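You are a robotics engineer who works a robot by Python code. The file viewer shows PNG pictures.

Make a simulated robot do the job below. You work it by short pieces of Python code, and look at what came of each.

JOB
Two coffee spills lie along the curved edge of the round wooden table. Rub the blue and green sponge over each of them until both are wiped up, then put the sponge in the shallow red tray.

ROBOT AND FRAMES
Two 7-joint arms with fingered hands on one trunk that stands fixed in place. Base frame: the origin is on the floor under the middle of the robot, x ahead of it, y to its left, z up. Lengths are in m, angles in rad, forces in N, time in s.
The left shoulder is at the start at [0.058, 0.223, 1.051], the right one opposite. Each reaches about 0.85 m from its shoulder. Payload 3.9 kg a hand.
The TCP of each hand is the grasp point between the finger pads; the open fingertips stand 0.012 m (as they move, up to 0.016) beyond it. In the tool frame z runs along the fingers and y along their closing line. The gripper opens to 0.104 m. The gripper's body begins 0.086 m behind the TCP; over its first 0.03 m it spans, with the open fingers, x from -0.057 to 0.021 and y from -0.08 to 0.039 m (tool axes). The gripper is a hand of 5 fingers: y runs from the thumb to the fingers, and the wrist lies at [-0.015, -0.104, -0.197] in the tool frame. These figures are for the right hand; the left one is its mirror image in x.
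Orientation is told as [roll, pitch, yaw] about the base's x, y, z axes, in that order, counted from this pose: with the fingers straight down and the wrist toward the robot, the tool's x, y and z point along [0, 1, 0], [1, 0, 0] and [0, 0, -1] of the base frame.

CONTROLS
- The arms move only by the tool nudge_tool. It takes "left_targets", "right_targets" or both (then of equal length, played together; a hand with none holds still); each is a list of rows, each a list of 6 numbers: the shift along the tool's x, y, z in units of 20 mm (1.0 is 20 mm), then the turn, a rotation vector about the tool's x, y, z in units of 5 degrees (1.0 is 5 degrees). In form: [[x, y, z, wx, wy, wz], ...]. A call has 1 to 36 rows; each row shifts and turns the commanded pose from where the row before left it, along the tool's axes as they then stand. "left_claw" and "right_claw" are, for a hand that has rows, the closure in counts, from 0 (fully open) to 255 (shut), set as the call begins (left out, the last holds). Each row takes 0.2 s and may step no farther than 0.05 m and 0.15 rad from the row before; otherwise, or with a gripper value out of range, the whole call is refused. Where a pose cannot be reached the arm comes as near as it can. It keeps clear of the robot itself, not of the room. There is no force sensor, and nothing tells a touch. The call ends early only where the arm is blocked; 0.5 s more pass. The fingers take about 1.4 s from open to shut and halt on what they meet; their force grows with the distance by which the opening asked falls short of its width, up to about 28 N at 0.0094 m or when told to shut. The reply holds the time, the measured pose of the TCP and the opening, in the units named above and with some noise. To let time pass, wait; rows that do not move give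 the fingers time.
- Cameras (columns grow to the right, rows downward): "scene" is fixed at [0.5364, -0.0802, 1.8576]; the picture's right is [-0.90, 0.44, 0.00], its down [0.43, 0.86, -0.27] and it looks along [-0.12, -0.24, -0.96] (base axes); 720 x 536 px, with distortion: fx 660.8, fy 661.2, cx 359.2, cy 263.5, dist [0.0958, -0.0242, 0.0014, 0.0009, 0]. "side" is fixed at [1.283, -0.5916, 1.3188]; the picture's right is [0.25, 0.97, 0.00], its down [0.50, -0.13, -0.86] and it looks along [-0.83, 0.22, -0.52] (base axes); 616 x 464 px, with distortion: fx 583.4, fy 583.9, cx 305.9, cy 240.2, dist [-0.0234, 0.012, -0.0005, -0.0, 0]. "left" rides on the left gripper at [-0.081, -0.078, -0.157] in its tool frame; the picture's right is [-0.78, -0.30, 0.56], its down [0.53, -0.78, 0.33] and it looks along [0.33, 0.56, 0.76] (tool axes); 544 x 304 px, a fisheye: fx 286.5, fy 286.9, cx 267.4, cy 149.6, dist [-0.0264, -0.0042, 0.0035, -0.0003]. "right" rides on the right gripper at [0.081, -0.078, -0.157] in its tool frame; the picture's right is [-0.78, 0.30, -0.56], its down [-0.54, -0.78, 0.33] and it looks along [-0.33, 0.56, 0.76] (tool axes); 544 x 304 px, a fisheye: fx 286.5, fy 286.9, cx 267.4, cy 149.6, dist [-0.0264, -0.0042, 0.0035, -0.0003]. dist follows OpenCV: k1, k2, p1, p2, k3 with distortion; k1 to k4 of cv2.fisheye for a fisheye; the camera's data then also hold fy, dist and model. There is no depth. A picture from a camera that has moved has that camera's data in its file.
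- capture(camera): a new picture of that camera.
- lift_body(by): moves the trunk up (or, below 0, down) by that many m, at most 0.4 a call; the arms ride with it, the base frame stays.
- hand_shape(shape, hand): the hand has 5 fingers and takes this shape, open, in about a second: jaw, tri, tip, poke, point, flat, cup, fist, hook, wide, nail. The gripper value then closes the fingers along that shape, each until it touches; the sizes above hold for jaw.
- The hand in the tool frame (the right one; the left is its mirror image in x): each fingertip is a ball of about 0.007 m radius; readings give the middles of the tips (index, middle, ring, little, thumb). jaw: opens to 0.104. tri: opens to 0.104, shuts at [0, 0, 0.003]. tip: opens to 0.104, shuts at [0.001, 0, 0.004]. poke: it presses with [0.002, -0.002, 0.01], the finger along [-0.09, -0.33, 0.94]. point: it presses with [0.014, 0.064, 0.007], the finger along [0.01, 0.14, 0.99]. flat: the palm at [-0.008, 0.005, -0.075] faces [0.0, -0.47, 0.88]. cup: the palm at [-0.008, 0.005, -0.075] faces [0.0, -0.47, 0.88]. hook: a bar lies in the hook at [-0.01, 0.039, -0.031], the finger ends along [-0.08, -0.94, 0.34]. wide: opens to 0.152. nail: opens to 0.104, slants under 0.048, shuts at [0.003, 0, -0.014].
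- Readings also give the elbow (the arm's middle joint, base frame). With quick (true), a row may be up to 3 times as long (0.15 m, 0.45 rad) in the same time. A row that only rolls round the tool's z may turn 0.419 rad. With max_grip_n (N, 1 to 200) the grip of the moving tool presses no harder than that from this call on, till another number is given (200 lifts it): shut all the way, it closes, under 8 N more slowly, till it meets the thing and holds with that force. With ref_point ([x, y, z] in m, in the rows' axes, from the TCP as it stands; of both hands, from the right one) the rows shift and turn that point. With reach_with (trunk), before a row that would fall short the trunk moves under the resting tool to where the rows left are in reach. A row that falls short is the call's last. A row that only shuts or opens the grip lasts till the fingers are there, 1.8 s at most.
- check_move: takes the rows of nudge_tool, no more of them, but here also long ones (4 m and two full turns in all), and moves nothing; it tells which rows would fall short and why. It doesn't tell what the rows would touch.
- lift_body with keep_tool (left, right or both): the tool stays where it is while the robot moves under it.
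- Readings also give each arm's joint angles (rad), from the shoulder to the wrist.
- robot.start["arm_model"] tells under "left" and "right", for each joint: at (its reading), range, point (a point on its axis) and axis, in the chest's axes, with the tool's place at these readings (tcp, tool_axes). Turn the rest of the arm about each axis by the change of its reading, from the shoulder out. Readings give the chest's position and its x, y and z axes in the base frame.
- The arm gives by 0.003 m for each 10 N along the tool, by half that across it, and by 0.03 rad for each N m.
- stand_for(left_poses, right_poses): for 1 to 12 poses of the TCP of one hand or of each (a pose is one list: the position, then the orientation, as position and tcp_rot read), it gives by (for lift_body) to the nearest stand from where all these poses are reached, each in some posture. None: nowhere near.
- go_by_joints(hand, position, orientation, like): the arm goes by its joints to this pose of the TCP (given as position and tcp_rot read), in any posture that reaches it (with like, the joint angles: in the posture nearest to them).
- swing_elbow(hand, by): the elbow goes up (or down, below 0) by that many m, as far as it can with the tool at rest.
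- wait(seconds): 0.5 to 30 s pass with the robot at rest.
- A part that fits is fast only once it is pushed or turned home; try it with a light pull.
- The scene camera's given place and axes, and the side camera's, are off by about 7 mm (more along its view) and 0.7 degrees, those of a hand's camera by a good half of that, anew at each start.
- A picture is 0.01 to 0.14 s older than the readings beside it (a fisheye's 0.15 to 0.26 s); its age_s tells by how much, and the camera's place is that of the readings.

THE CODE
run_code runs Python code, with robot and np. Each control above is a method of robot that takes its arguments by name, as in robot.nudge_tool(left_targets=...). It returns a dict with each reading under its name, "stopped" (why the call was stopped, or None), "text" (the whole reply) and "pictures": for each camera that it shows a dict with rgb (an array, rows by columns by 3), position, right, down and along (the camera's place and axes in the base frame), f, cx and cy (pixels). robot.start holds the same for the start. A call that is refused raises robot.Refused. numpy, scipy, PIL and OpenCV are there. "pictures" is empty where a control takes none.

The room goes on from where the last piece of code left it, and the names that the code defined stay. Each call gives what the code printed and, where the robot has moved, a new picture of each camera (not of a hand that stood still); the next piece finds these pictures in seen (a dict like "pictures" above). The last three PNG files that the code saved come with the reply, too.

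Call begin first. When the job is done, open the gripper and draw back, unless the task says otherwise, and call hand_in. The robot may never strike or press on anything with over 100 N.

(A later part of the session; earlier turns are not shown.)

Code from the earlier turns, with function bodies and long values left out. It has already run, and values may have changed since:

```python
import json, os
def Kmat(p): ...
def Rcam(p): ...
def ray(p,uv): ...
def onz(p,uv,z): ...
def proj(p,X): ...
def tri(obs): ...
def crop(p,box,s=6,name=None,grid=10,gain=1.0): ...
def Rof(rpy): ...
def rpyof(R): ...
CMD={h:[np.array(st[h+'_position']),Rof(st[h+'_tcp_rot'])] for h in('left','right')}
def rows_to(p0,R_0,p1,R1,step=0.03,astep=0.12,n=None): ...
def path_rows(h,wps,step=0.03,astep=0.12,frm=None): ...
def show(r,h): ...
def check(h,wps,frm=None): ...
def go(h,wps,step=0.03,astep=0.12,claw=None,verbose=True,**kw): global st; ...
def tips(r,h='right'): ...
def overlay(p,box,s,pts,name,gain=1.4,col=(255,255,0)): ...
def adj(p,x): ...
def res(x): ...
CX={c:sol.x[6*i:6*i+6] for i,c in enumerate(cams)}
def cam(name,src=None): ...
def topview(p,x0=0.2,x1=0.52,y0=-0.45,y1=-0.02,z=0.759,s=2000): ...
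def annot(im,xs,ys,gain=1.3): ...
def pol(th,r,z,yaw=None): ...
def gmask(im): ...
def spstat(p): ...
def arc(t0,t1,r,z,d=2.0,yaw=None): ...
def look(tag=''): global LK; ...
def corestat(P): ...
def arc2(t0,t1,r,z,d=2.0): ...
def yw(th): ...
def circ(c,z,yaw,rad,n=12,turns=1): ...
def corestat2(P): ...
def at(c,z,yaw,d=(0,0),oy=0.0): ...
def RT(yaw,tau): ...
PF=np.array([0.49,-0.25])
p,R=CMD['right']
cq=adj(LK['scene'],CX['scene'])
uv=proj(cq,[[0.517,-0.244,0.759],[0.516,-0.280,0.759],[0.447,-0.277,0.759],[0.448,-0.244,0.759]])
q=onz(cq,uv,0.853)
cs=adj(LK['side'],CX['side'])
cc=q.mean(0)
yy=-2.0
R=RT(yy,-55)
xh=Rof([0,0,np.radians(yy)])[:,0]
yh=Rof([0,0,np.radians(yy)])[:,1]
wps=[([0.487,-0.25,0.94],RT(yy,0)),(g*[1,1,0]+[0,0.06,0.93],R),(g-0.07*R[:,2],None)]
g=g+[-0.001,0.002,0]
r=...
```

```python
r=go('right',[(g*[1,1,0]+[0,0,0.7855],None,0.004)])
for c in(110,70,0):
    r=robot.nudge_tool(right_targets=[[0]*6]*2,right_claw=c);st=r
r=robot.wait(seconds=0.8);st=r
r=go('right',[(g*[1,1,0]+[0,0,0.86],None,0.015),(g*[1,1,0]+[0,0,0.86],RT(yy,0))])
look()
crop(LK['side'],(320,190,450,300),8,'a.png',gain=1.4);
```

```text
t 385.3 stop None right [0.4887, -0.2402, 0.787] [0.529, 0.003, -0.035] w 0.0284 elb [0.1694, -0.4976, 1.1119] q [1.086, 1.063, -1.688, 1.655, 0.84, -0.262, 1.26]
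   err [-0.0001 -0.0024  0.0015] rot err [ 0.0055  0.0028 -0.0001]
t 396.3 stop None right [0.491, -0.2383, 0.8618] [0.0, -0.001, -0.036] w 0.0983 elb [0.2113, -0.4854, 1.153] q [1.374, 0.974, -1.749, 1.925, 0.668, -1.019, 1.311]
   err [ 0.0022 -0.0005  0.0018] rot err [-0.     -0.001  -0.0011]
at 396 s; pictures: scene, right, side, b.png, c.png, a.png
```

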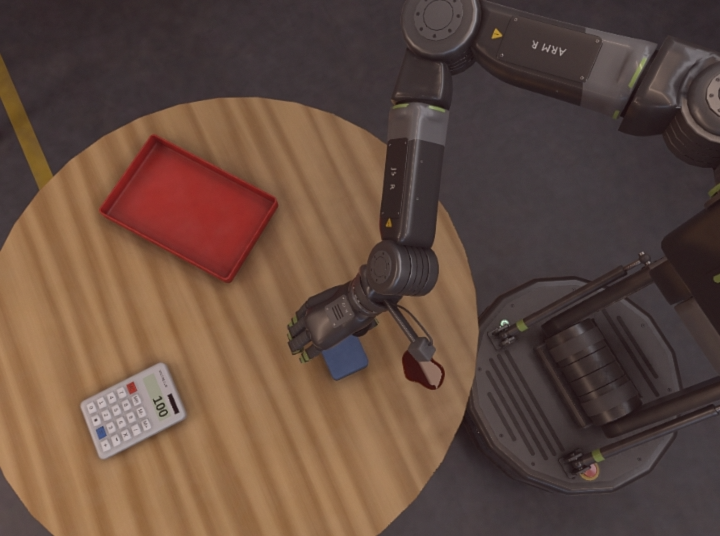

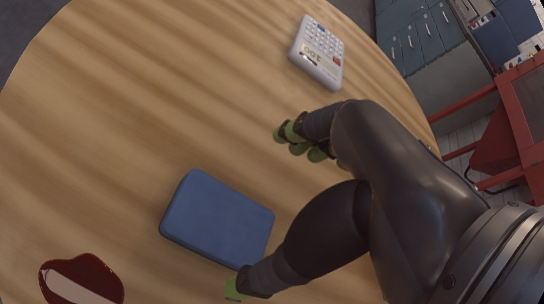

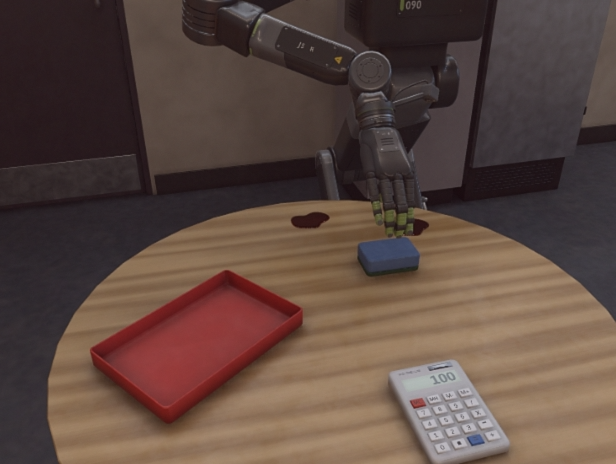

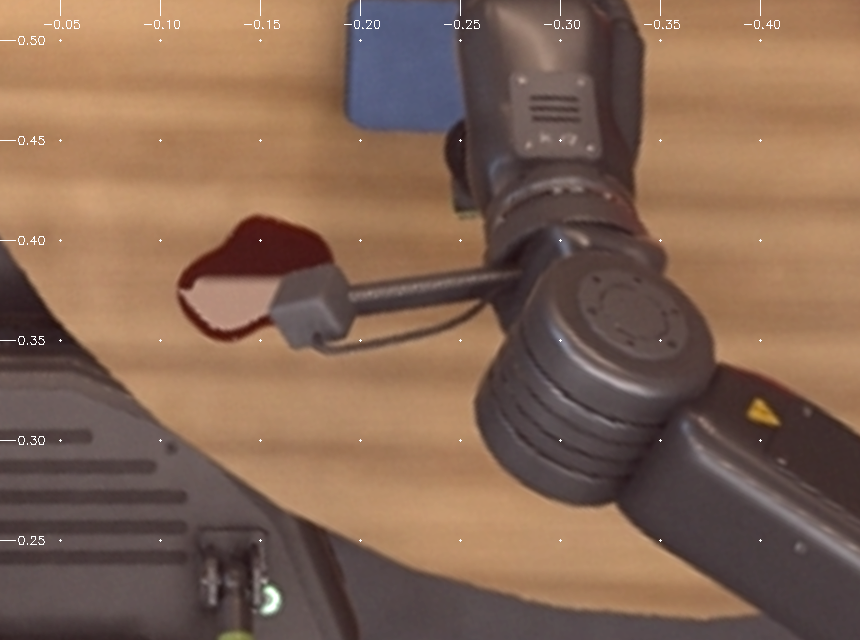

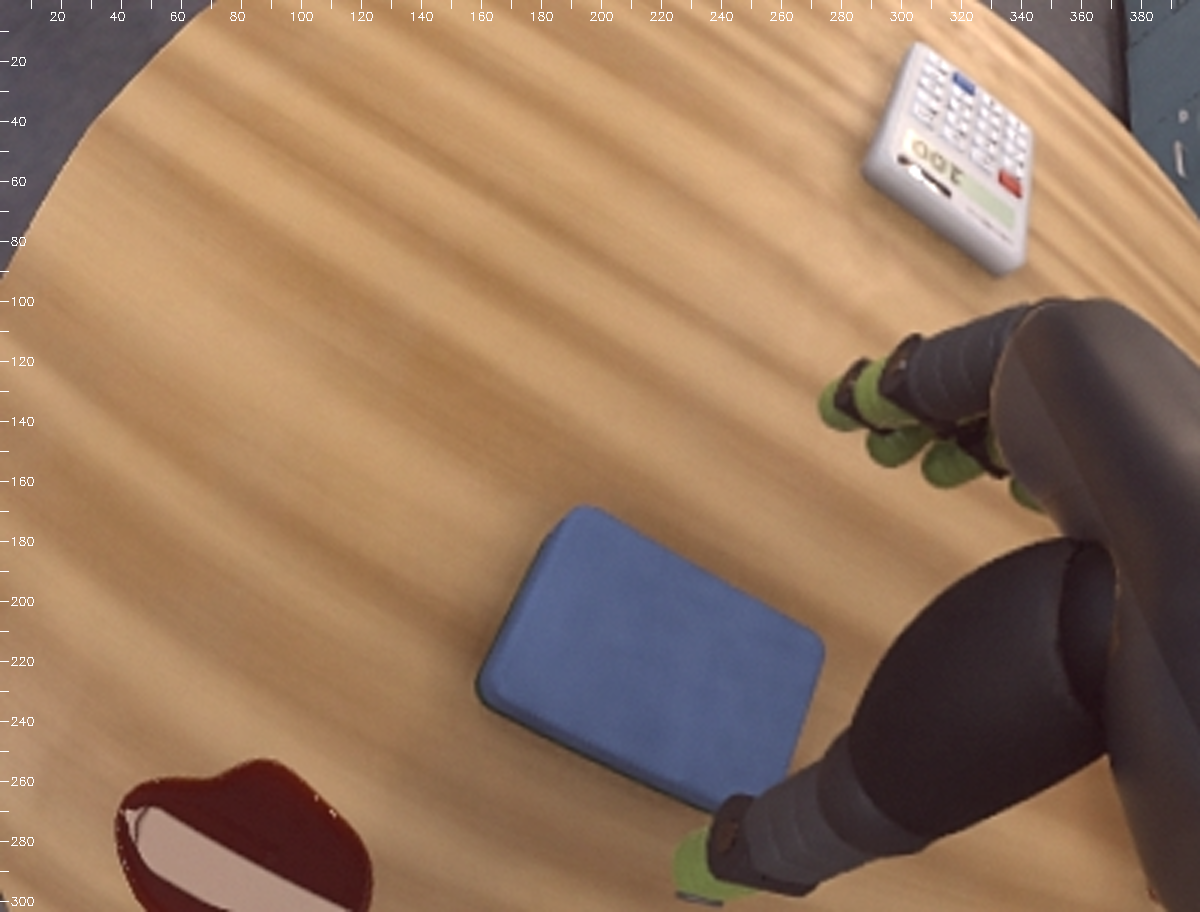

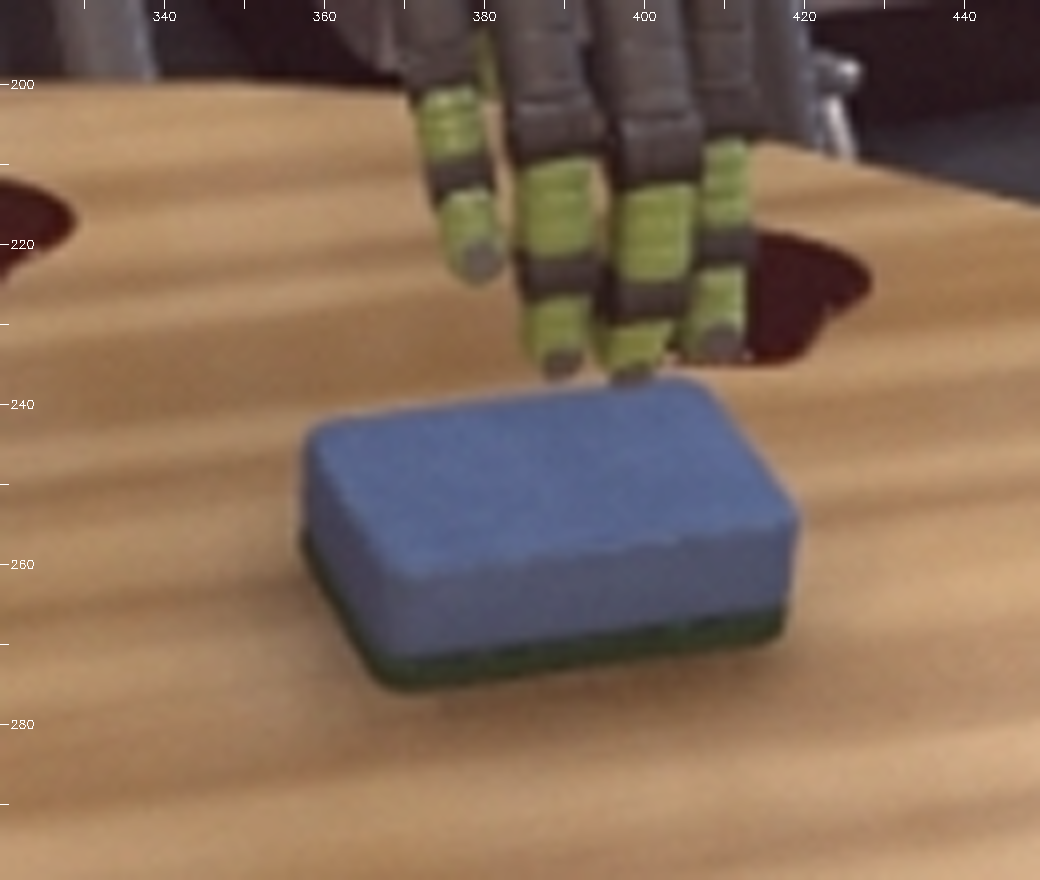

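```python
cr=adj(LK['right'],CX['right'])
q2=onz(cr,[(192,165.5),(276,212.5),(161,231)],0.790);cc=(q2[1]+q2[2])/2;lg=q2[0]-q2[1];yy=np.degrees(np.arctan2(lg[1],lg[0]))-90;print(q2,cc,yy)
r=go('right',[at(cc,0.82,yy),at(cc,0.7795,yy)+(0.008,)])
r=robot.nudge_tool(right_targets=[[0]*6]*2,right_claw=180);st=r
r=robot.wait(seconds=2.0);st=r;print(r['right_position'],r['right_width'],r['right_fingertips'])
ZW=0.773
r=go('right',[at(cc,0.81,yy)+(0.01,),pol(139,0.335,0.81),pol(139,0.335,0.782)+(0.008,),pol(139,0.335,ZW)+(0.004,)])
w=arc2(139,128,0.335,ZW,d=3)
for i in range(3): w+=arc2(128,150,0.335,ZW,d=3)+arc2(150,128,0.335,ZW,d=3)
w+=arc2(128,184,0.335,ZW,d=3)
for i in range(3): w+=arc2(184,162,0.335,ZW,d=3)+arc2(162,184,0.335,ZW,d=3)
r=go('right',w);print(r['right_width'],r['right_fingertips'])
r=go('right',[(CMD['right'][0]*[1,1,0]+[0,0,0.81],None,0.01),([0.33,-0.44,0.83],[0,0,np.radians(70)])])
look();print(corestat2(LK))
```

```text
[[ 0.5211 -0.1954  0.79  ]
 [ 0.5214 -0.2912  0.79  ]
 [ 0.4561 -0.1944  0.79  ]] [ 0.4887 -0.2428  0.79  ] 0.1845245584267019
t 398.5 stop None right [0.4898, -0.2408, 0.7826] [0.0, 0.002, 0.001] w 0.0983 elb [0.2162, -0.4675, 1.1136] q [1.223, 0.909, -1.789, 1.78, 0.504, -0.873, 1.372]
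   err [ 0.0011 -0.002   0.0031] rot err [-0.      0.002  -0.0022]
[0.4899, -0.2408, 0.7829] 0.0268 [[0.006, 0.0243, 0.0048], [-0.0119, 0.0211, 0.0048], [-0.0284, 0.0174, 0.0012], [-0.0432, 0.0161, -0.0114], [0.0025, -0.0288, 0.0036]]
t 406.5 stop None right [0.3777, -0.1464, 0.7791] [0.001, -0.002, 0.851] w 0.0269 elb [0.2172, -0.4766, 1.1324] q [1.306, 0.93, -2.0, 1.995, 0.607, -0.503, 0.737]
   err [0.001  0.0002 0.0061] rot err [ 0.0022 -0.0006 -0.0042]
t 431.9 stop None right [0.2951, -0.3895, 0.7788] [-0.002, -0.002, 1.375] w 0.0272 elb [0.0624, -0.5474, 1.1739] q [1.243, 1.471, -1.927, 1.712, 2.295, -0.744, -1.702]
   err [0.0004 0.0016 0.0058] rot err [ 0.0016 -0.0024  0.0049]
0.0272 [[0.0058, 0.0241, 0.0052], [-0.0122, 0.0211, 0.0055], [-0.0279, 0.0205, 0.0008], [-0.0432, 0.0161, -0.0114], [0.0023, -0.0287, 0.0039]]
t 434.4 stop None right [0.3315, -0.44, 0.832] [-0.001, -0.001, 1.226] w 0.0267 elb [0.0487, -0.5498, 1.1818] q [1.314, 1.532, -1.813, 1.621, 2.297, -0.895, -1.576]
   err [0.0015 0.     0.002 ] rot err [ 0.0006 -0.0013  0.0043]
[441, array([48.7, 23.7, 20.9]), 471, array([47.3, 22.2, 21. ])]
at 434 s; pictures: scene, right, side, a.png, b.png, c.png
```

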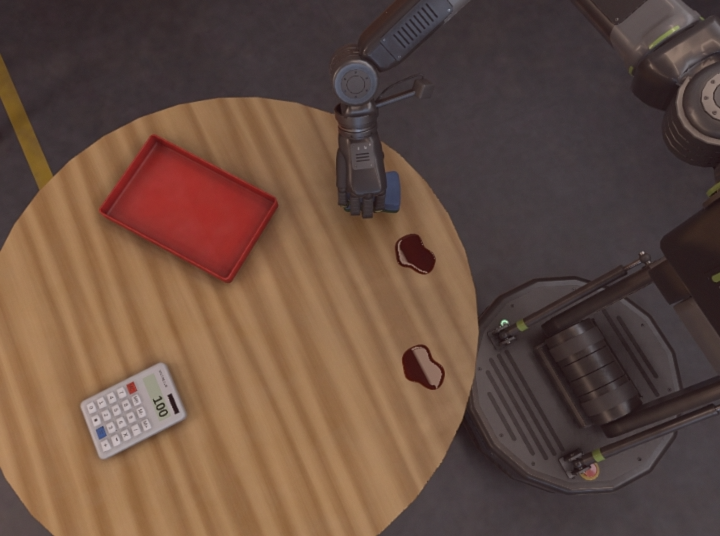

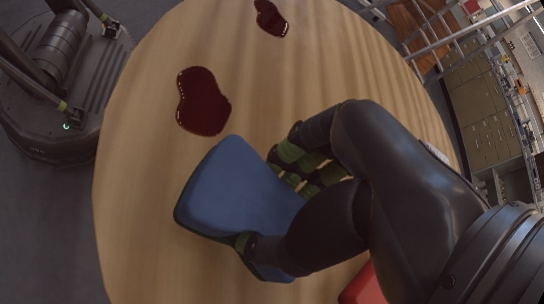

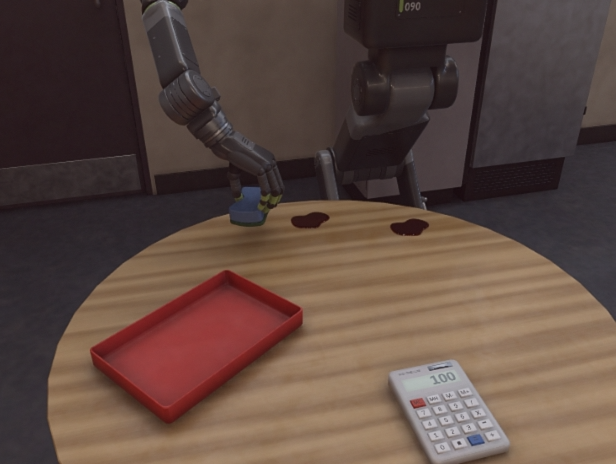

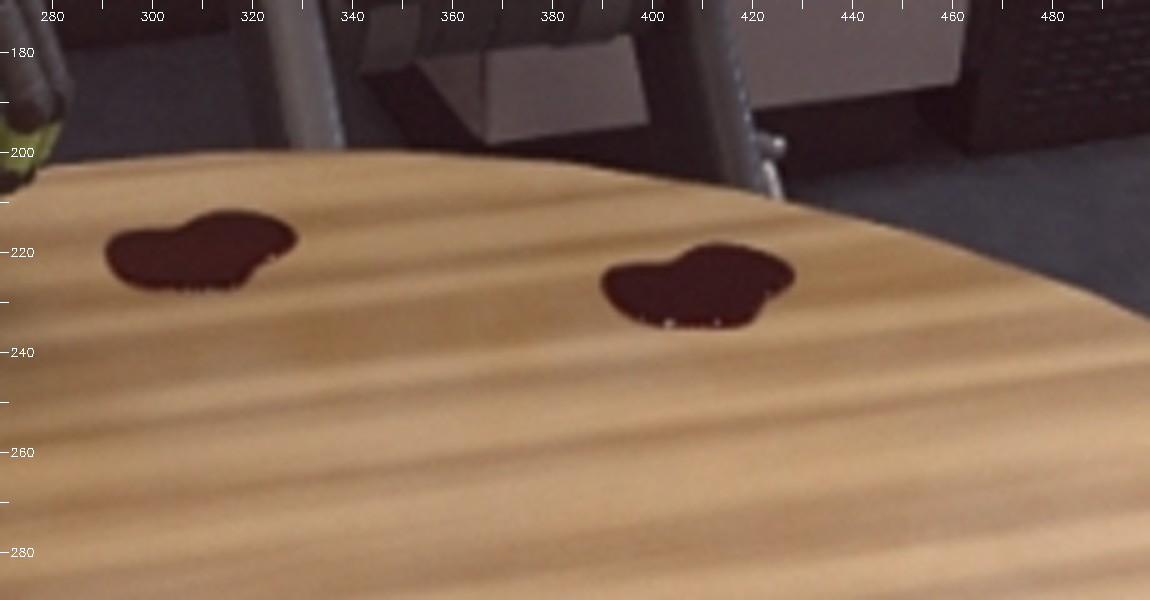

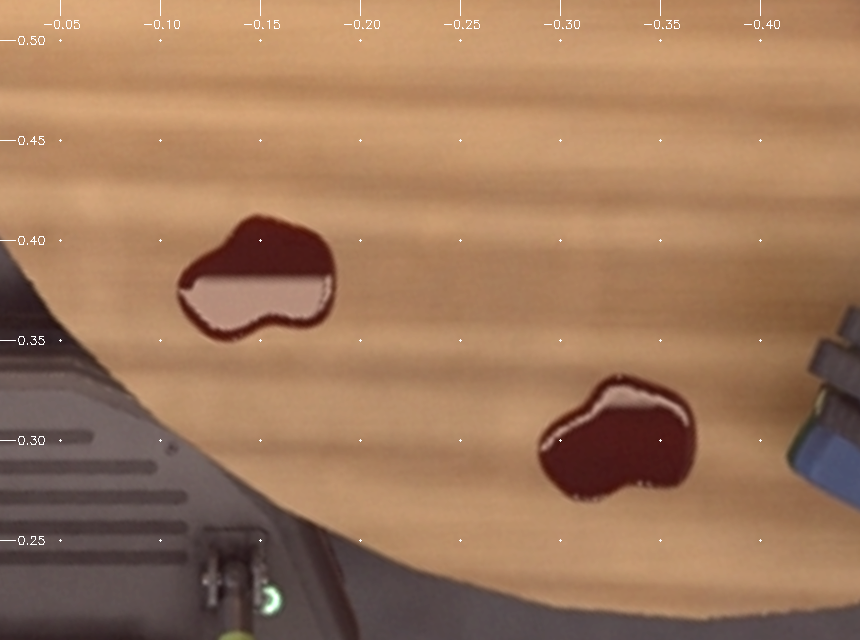

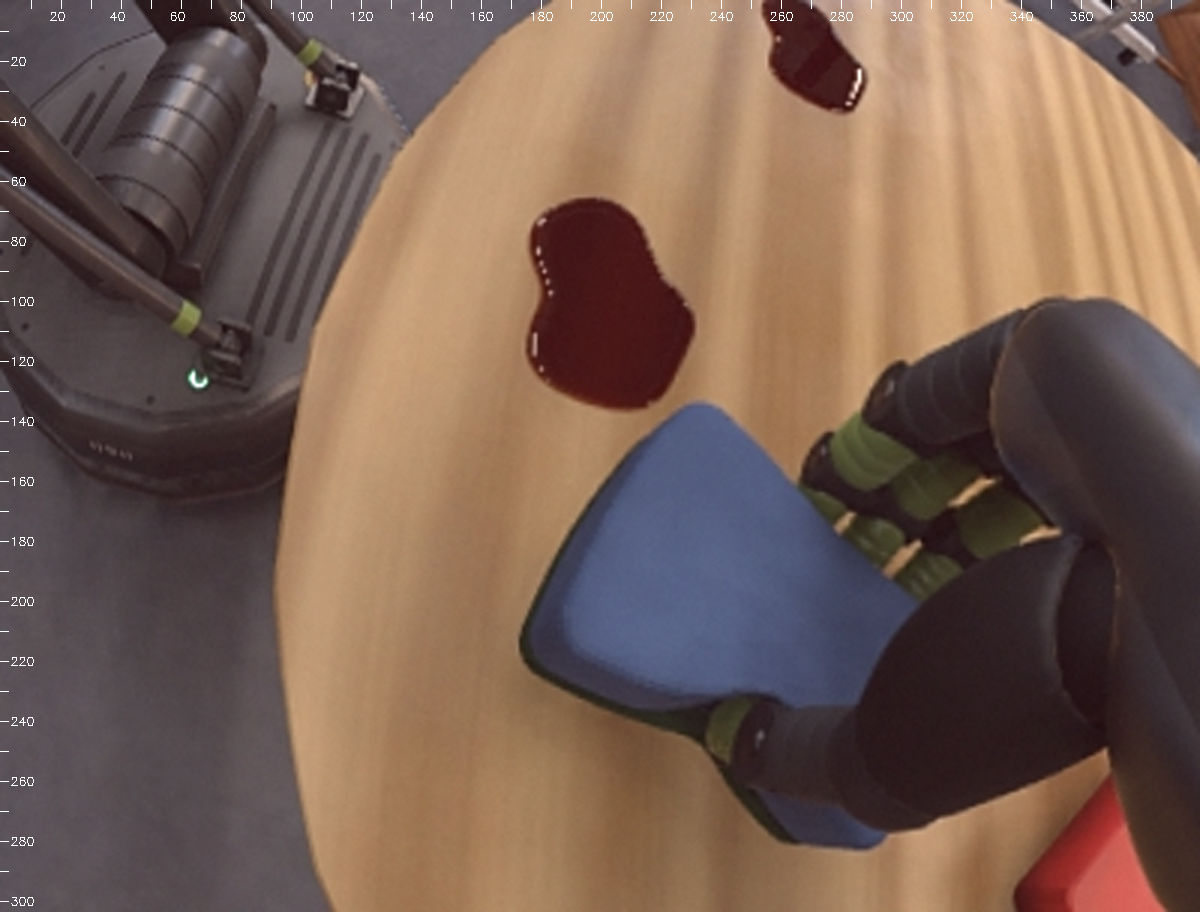

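```python
r=go('right',[([0.40,-0.35,0.84],RT(45,0)),([*PF,0.82],RT(0,0)),([*PF,0.781],None,0.008)])
r=robot.nudge_tool(right_targets=[[0]*6]*2,right_claw=0);st=r
r=robot.wait(seconds=1.8);st=r
r=go('right',[([*PF,0.87],None,0.015),([*PF,0.87],RT(0,-35))])
look()
crop(LK['side'],(320,190,450,300),8,'a.png',gain=1.4);
```

```text
t 438.0 stop None right [0.4906, -0.2494, 0.7846] [0.0, -0.004, 0.001] w 0.0267 elb [0.2123, -0.4712, 1.1159] q [1.222, 0.932, -1.78, 1.778, 0.508, -0.855, 1.353]
   err [0.0006 0.0006 0.0036] rot err [ 0.    -0.004  0.001]
t 445.0 stop None right [0.4907, -0.2499, 0.8716] [-0.607, -0.004, -0.002] w 0.097 elb [0.28, -0.4128, 1.1533] q [1.443, 0.675, -1.89, 1.873, 0.525, -1.581, 1.203]
   err [0.0007 0.0001 0.0016] rot err [ 0.0039 -0.004  -0.002 ]
at 447 s; pictures: scene, right, side, b.png, c.png, a.png
```

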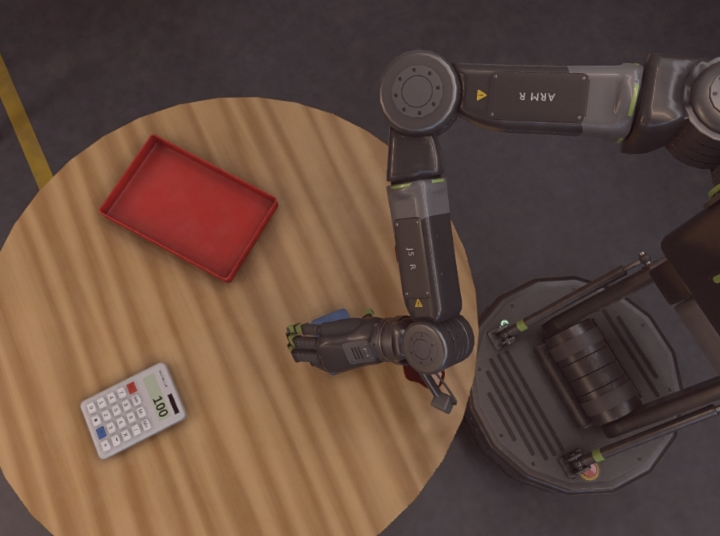

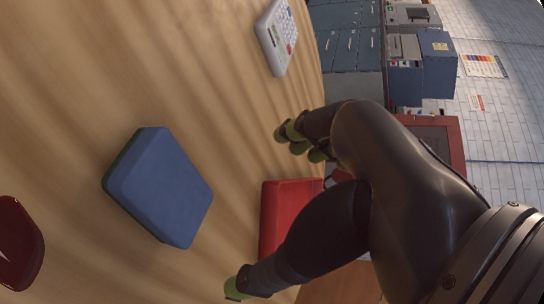

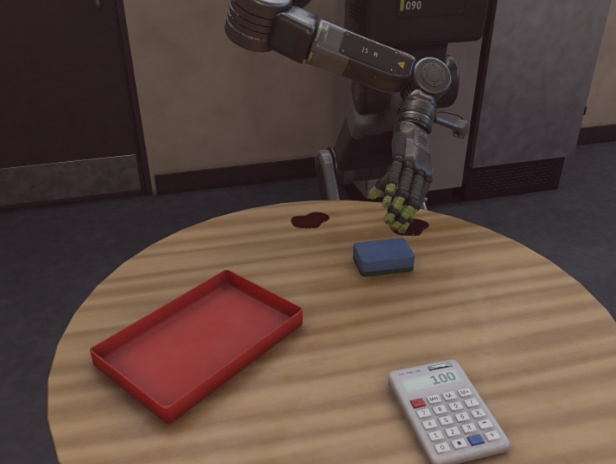

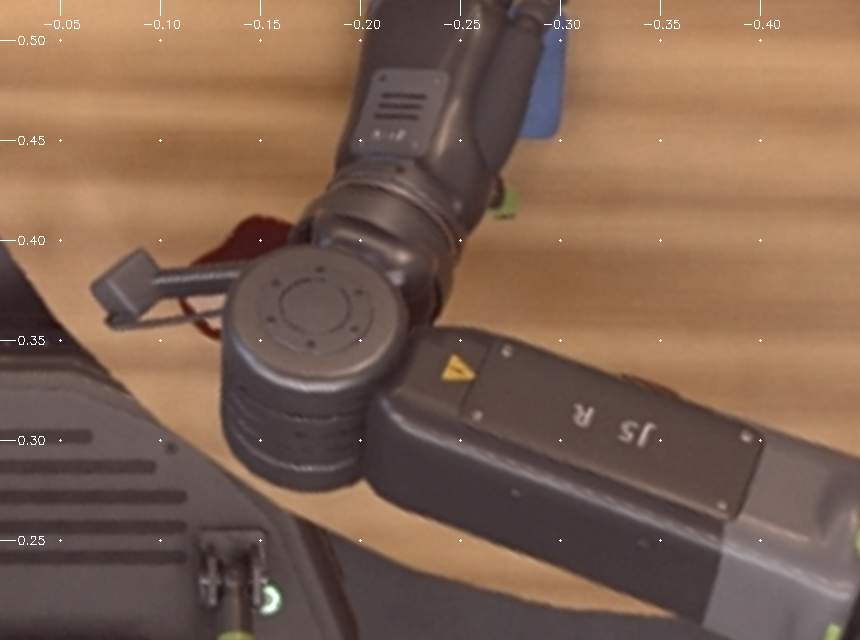

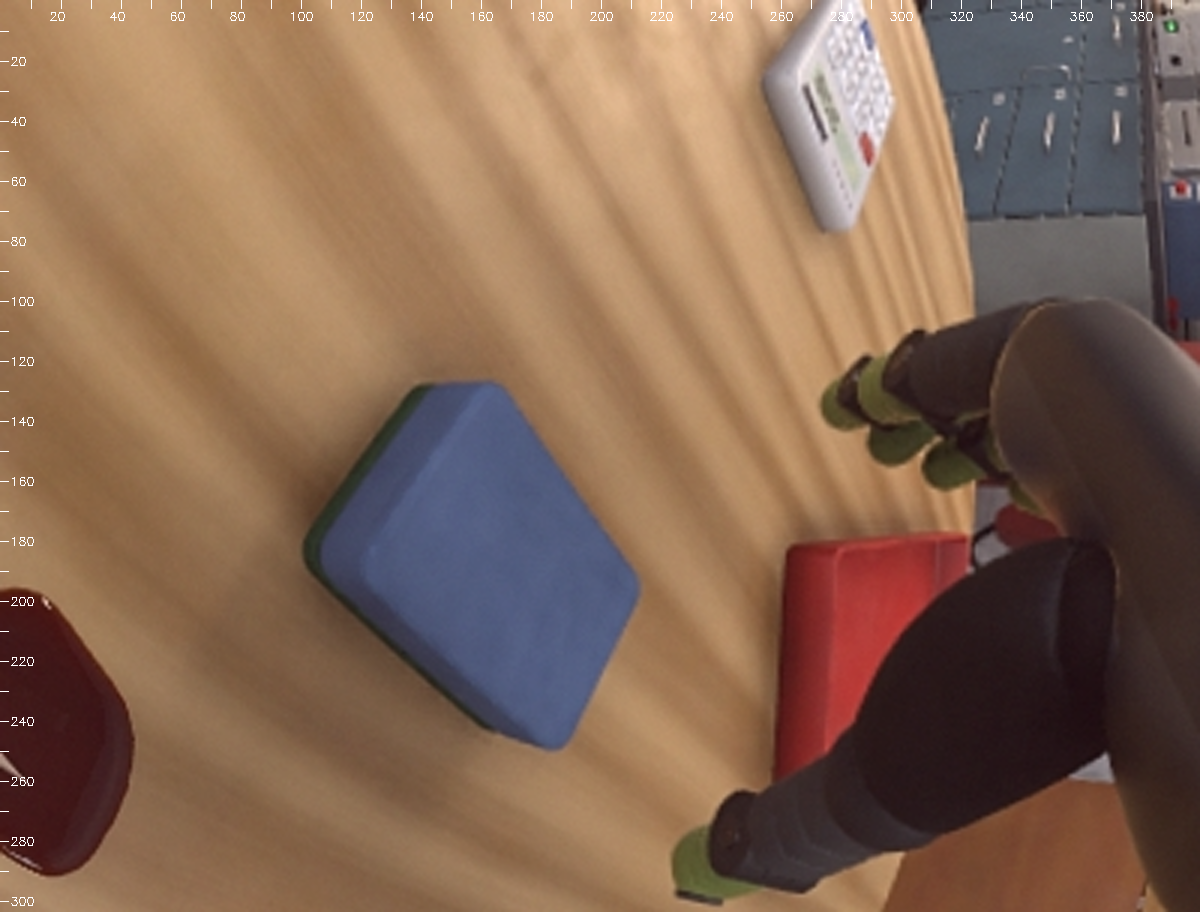

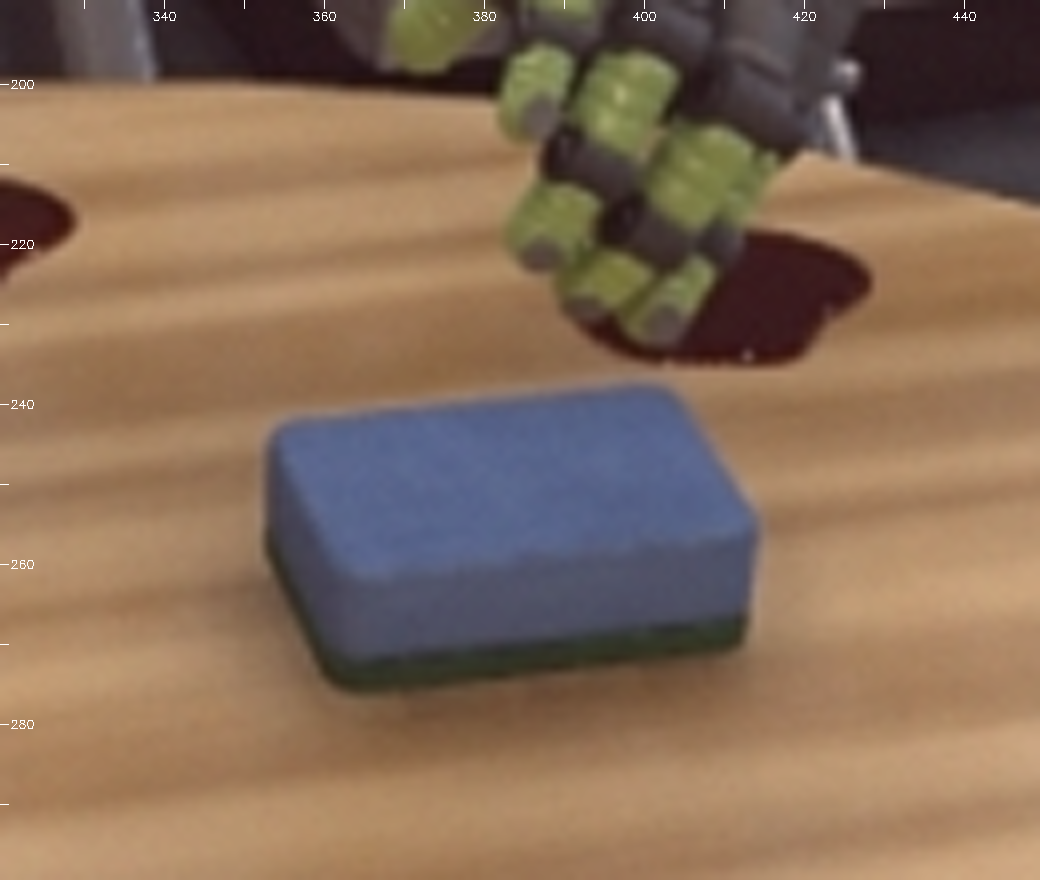

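```python
cs=adj(LK['side'],CX['side'])
q=onz(cs,[(352,242),(403.5,236.8),(415.5,255.5),(362,262.5)],0.790);cc=q.mean(0)+[0.001,-0.001,0]
lg=q[1]-q[0]+q[2]-q[3];yy=np.degrees(np.arctan2(lg[1],lg[0]))-90;print(q,cc,yy)
yy=float(np.clip(yy,-4,2))
xh=Rof([0,0,np.radians(yy)])[:,0];yh=Rof([0,0,np.radians(yy)])[:,1]
g=cc+0.007*xh+0.002*yh;g[2]=0.779
r=go('right',[(g+[0,0,0.04],RT(yy,-35)),(g,None,0.008)])
r=robot.nudge_tool(right_targets=[[0]*6]*2,right_claw=150);st=r
r=robot.wait(seconds=2.0);st=r;print(r['right_position'],r['right_width'],r['right_fingertips'])
if 0.02<r['right_width']<0.06:
    r=go('right',[(g+[0,0,0.08],None,0.012),(g+[0,0,0.08],RT(yy,55)),(g*[1,1,0]+[0,0,0.824],None,0.008)])
look()
crop(LK['side'],(290,170,450,300),7,'a.png',gain=1.4);os.remove('b.png');os.remove('c.png')
```

```text
[[ 0.4494 -0.2927  0.79  ]
 [ 0.4568 -0.1977  0.79  ]
 [ 0.5203 -0.2027  0.79  ]
 [ 0.5168 -0.2978  0.79  ]] [ 0.4868 -0.2487  0.79  ] -3.272774889810492
t 450.5 stop None right [0.4894, -0.2431, 0.7806] [-0.61, 0.0, -0.058] w 0.0965 elb [0.2856, -0.3816, 1.1007] q [1.269, 0.559, -1.932, 1.663, 0.426, -1.515, 1.319]
   err [ 0.0002 -0.0013  0.0016] rot err [ 0.0009 -0.     -0.0009]
[0.4897, -0.2423, 0.7815] 0.0347 [[0.0056, 0.0247, 0.0054], [-0.0116, 0.0226, 0.0046], [-0.0281, 0.0177, 0.0], [-0.0421, 0.0184, -0.0117], [0.0004, -0.0308, 0.0031]]
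t 460.9 stop None right [0.4907, -0.2424, 0.827] [0.959, 0.0, -0.058] w 0.0348 elb [0.1175, -0.5032, 1.0559] q [0.588, 1.068, -1.052, 1.522, 2.421, -0.321, -0.264]
   err [ 0.0015 -0.0006  0.003 ] rot err [-0.0009  0.0001 -0.0009]
at 461 s; pictures: scene, right, side, a.png
```

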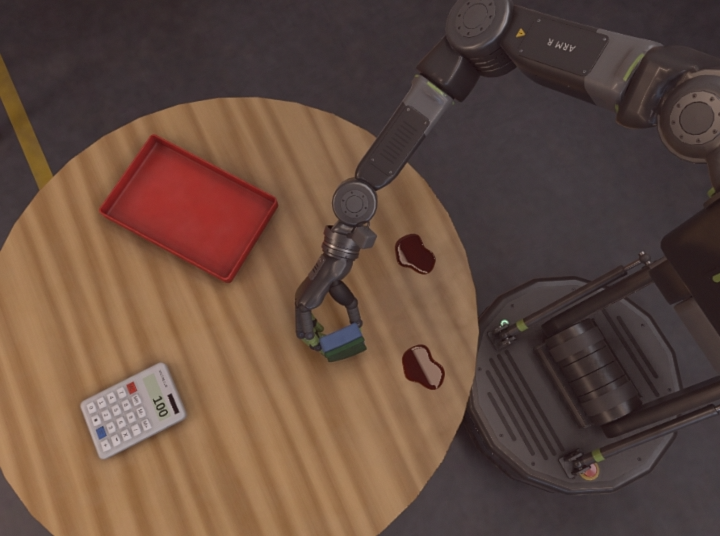

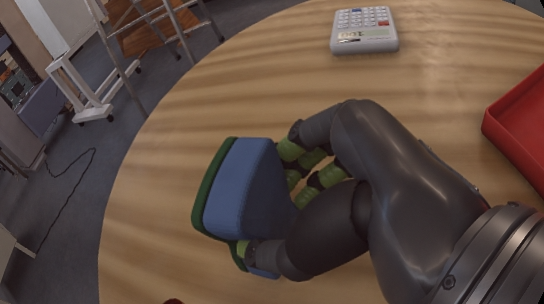

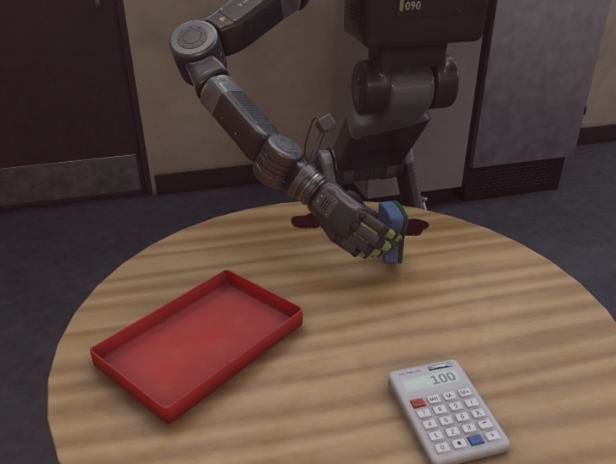

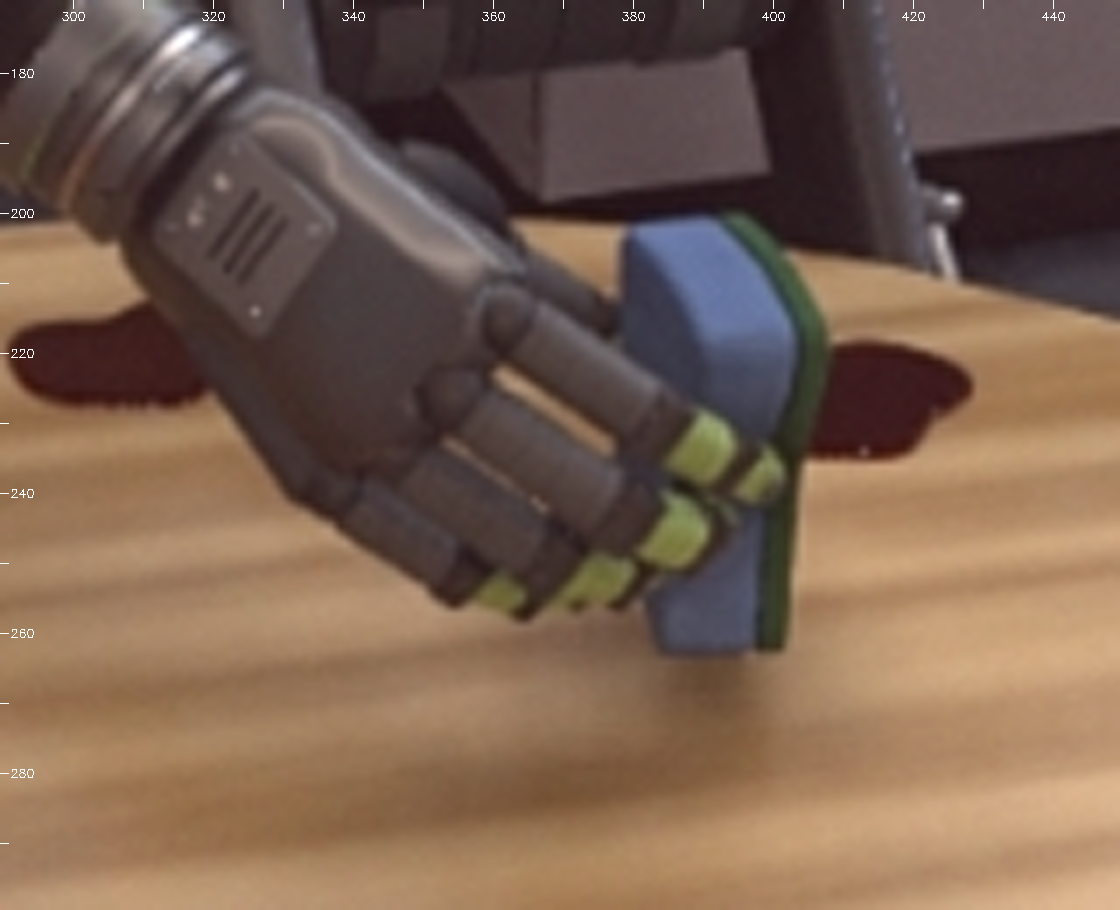

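```python
r=go('right',[(g*[1,1,0]+[0,0,0.8095],None,0.004)])
for c in(125,100,75,40,0):
    r=robot.nudge_tool(right_targets=[[0]*6]*2,right_claw=c);st=r
r=robot.wait(seconds=0.8);st=r;print(r['right_width'],r['right_fingertips'])
p,R=CMD['right']
r=go('right',[(p-0.07*R[:,2],None,0.012),(p-0.07*R[:,2]+[0,0,0.07],None)])
look()
crop(LK['side'],(290,170,450,300),7,'a.png',gain=1.4);os.remove('c.png')
```

```text
t 462.0 stop None right [0.4906, -0.2427, 0.8132] [0.961, 0.001, -0.059] w 0.0348 elb [0.1197, -0.4954, 1.046] q [0.55, 1.033, -1.016, 1.478, 2.429, -0.34, -0.307]
   err [ 0.0014 -0.0009  0.0037] rot err [ 0.0011  0.0009 -0.0019]
0.0975 [[0.0058, 0.0554, 0.0031], [-0.0114, 0.0592, 0.0043], [-0.027, 0.0588, 0.001], [-0.0427, 0.0571, -0.019], [-0.0002, -0.0594, 0.0011]]
t 475.8 stop None right [0.4866, -0.2993, 0.9216] [0.959, 0.004, -0.058] w 0.0975 elb [0.0919, -0.5286, 1.11] q [0.651, 1.274, -0.96, 1.623, 2.379, -0.468, -0.077]
   err [ 0.0007 -0.0002  0.0019] rot err [-0.0007  0.004  -0.0009]
at 477 s; pictures: scene, right, side, b.png, a.png
```

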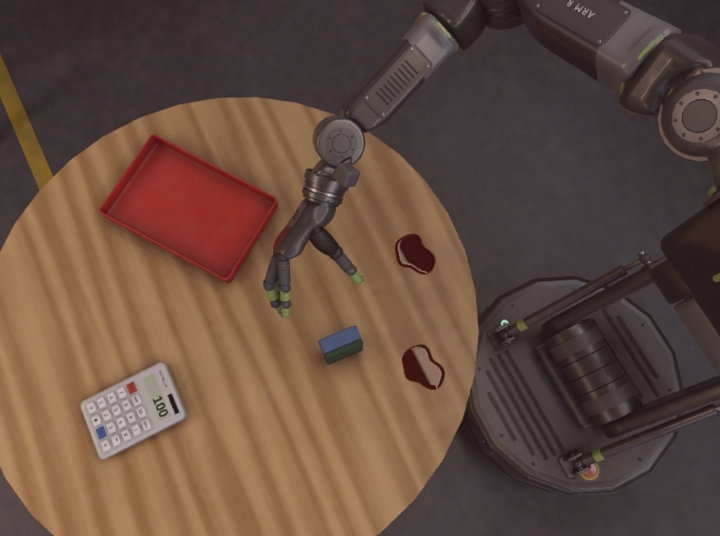

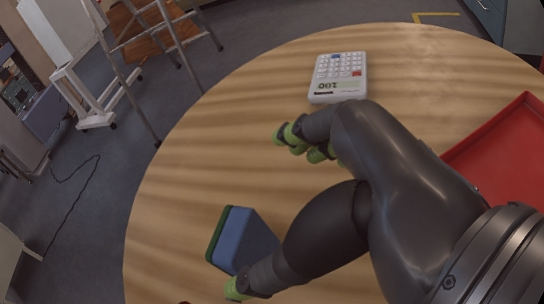

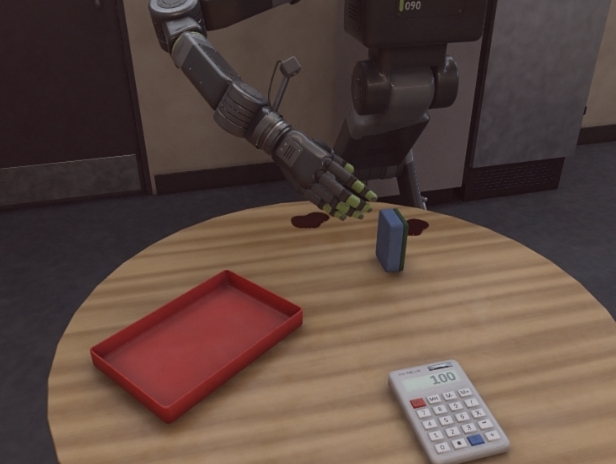

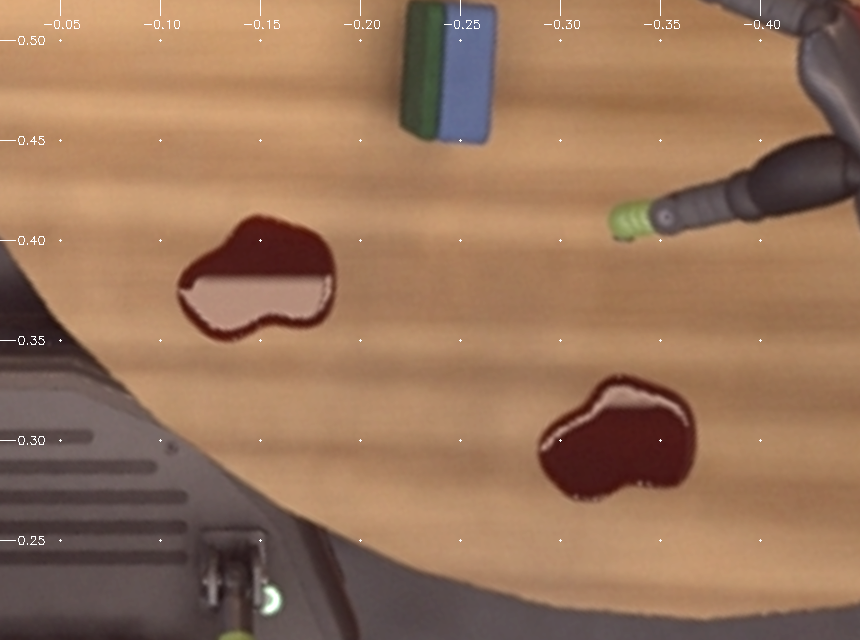

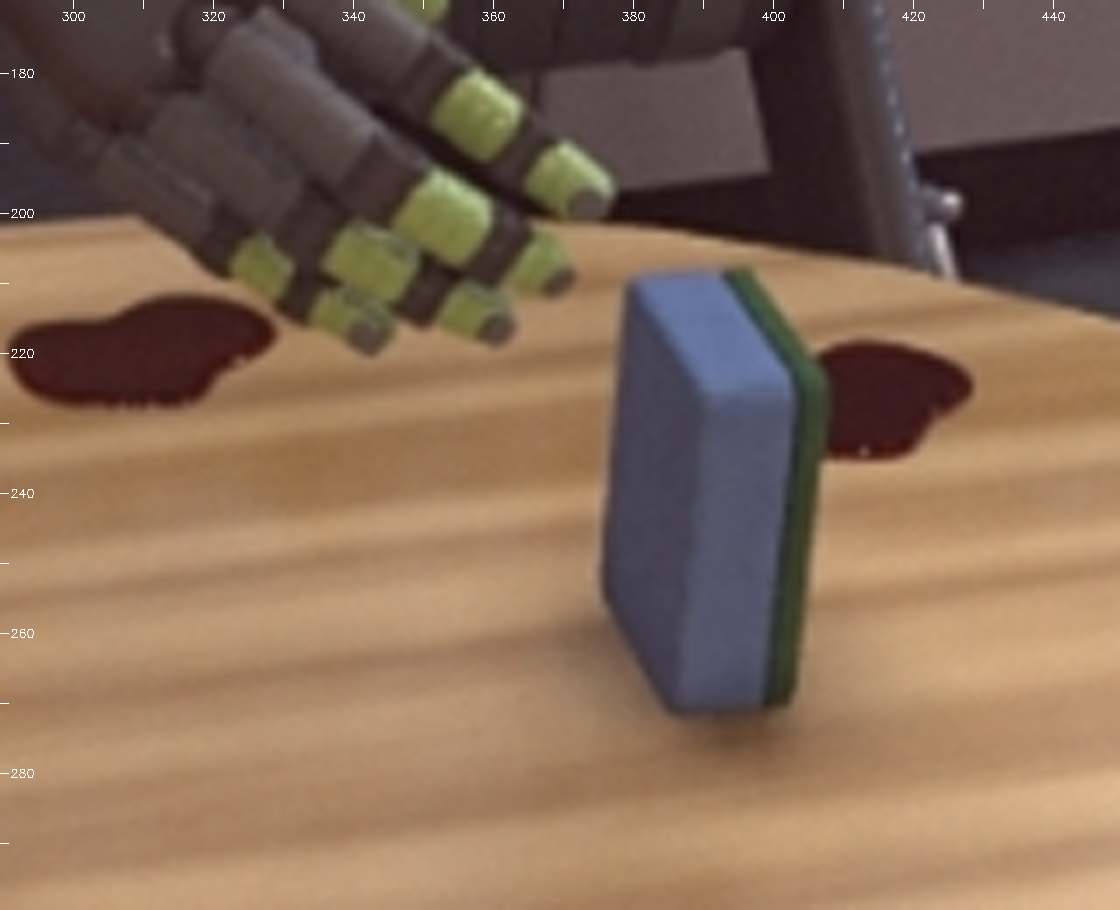

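```python
cq=adj(LK['scene'],CX['scene'])
uv=proj(cq,[[0.519,-0.236,0.759],[0.517,-0.268,0.759],[0.448,-0.264,0.759],[0.450,-0.233,0.759]])
q=onz(cq,uv,0.853);cc=q.mean(0);print(cc);yy=-2.5
R=RT(yy,-55);xh=Rof([0,0,np.radians(yy)])[:,0];yh=Rof([0,0,np.radians(yy)])[:,1]
g=cc+0.007*xh+0.002*yh;g[2]=0.806
wps=[([0.487,-0.25,0.94],RT(yy,0)),(g*[1,1,0]+[0,0.06,0.93],R),(g-0.07*R[:,2],None)]
r=check('right',wps+[(g,None)])
if 'every row' in r['text']:
    r=go('right',wps+[(g,None,0.01)])
    r=robot.nudge_tool(right_targets=[[0]*6]*2,right_claw=150);st=r
    r=robot.wait(seconds=2.0);st=r;print(r['right_position'],r['right_width'],r['right_fingertips'])
    if 0.02<r['right_width']<0.06:
        r=go('right',[(g+[0,0,0.04],None,0.01),(g+[0,0,0.04],RT(yy,30)),(g*[1,1,0]+[0,0,0.80],None,0.008)])
look()
crop(LK['side'],(290,170,450,300),7,'a.png',gain=1.4);os.remove('b.png');os.remove('c.png')
```

```text
[ 0.488  -0.2356  0.853 ]
every row is in reach
right fingertips at the last pose, as now bent (base frame): [[0.547, -0.232, 0.802], [0.549, -0.242, 0.815], [0.549, -0.248, 0.83], [0.548, -0.241, 0.855], [0.431, -0.228, 0.808]]
t 486.1 stop None right [0.4907, -0.2296, 0.8088] [-0.956, 0.003, -0.041] w 0.0975 elb [0.3232, -0.3086, 1.118] q [1.363, 0.316, -2.124, 1.538, 0.534, -1.747, 1.26]
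   err [ 0.0004 -0.0009  0.0028] rot err [0.0041 0.0028 0.0026]
[0.4908, -0.2294, 0.809] 0.0318 [[0.006, 0.0216, 0.0045], [-0.0111, 0.0198, 0.0043], [-0.028, 0.0164, 0.001], [-0.0431, 0.0169, -0.0115], [0.0014, -0.0332, 0.0036]]
t 495.7 stop None right [0.491, -0.2299, 0.8039] [0.524, -0.004, -0.043] w 0.0318 elb [0.1751, -0.4976, 1.1179] q [1.131, 1.061, -1.709, 1.7, 0.756, -0.307, 1.367]
   err [ 0.0007 -0.0012  0.0039] rot err [ 0.0002 -0.004   0.0006]
at 496 s; pictures: scene, right, side, a.png
```

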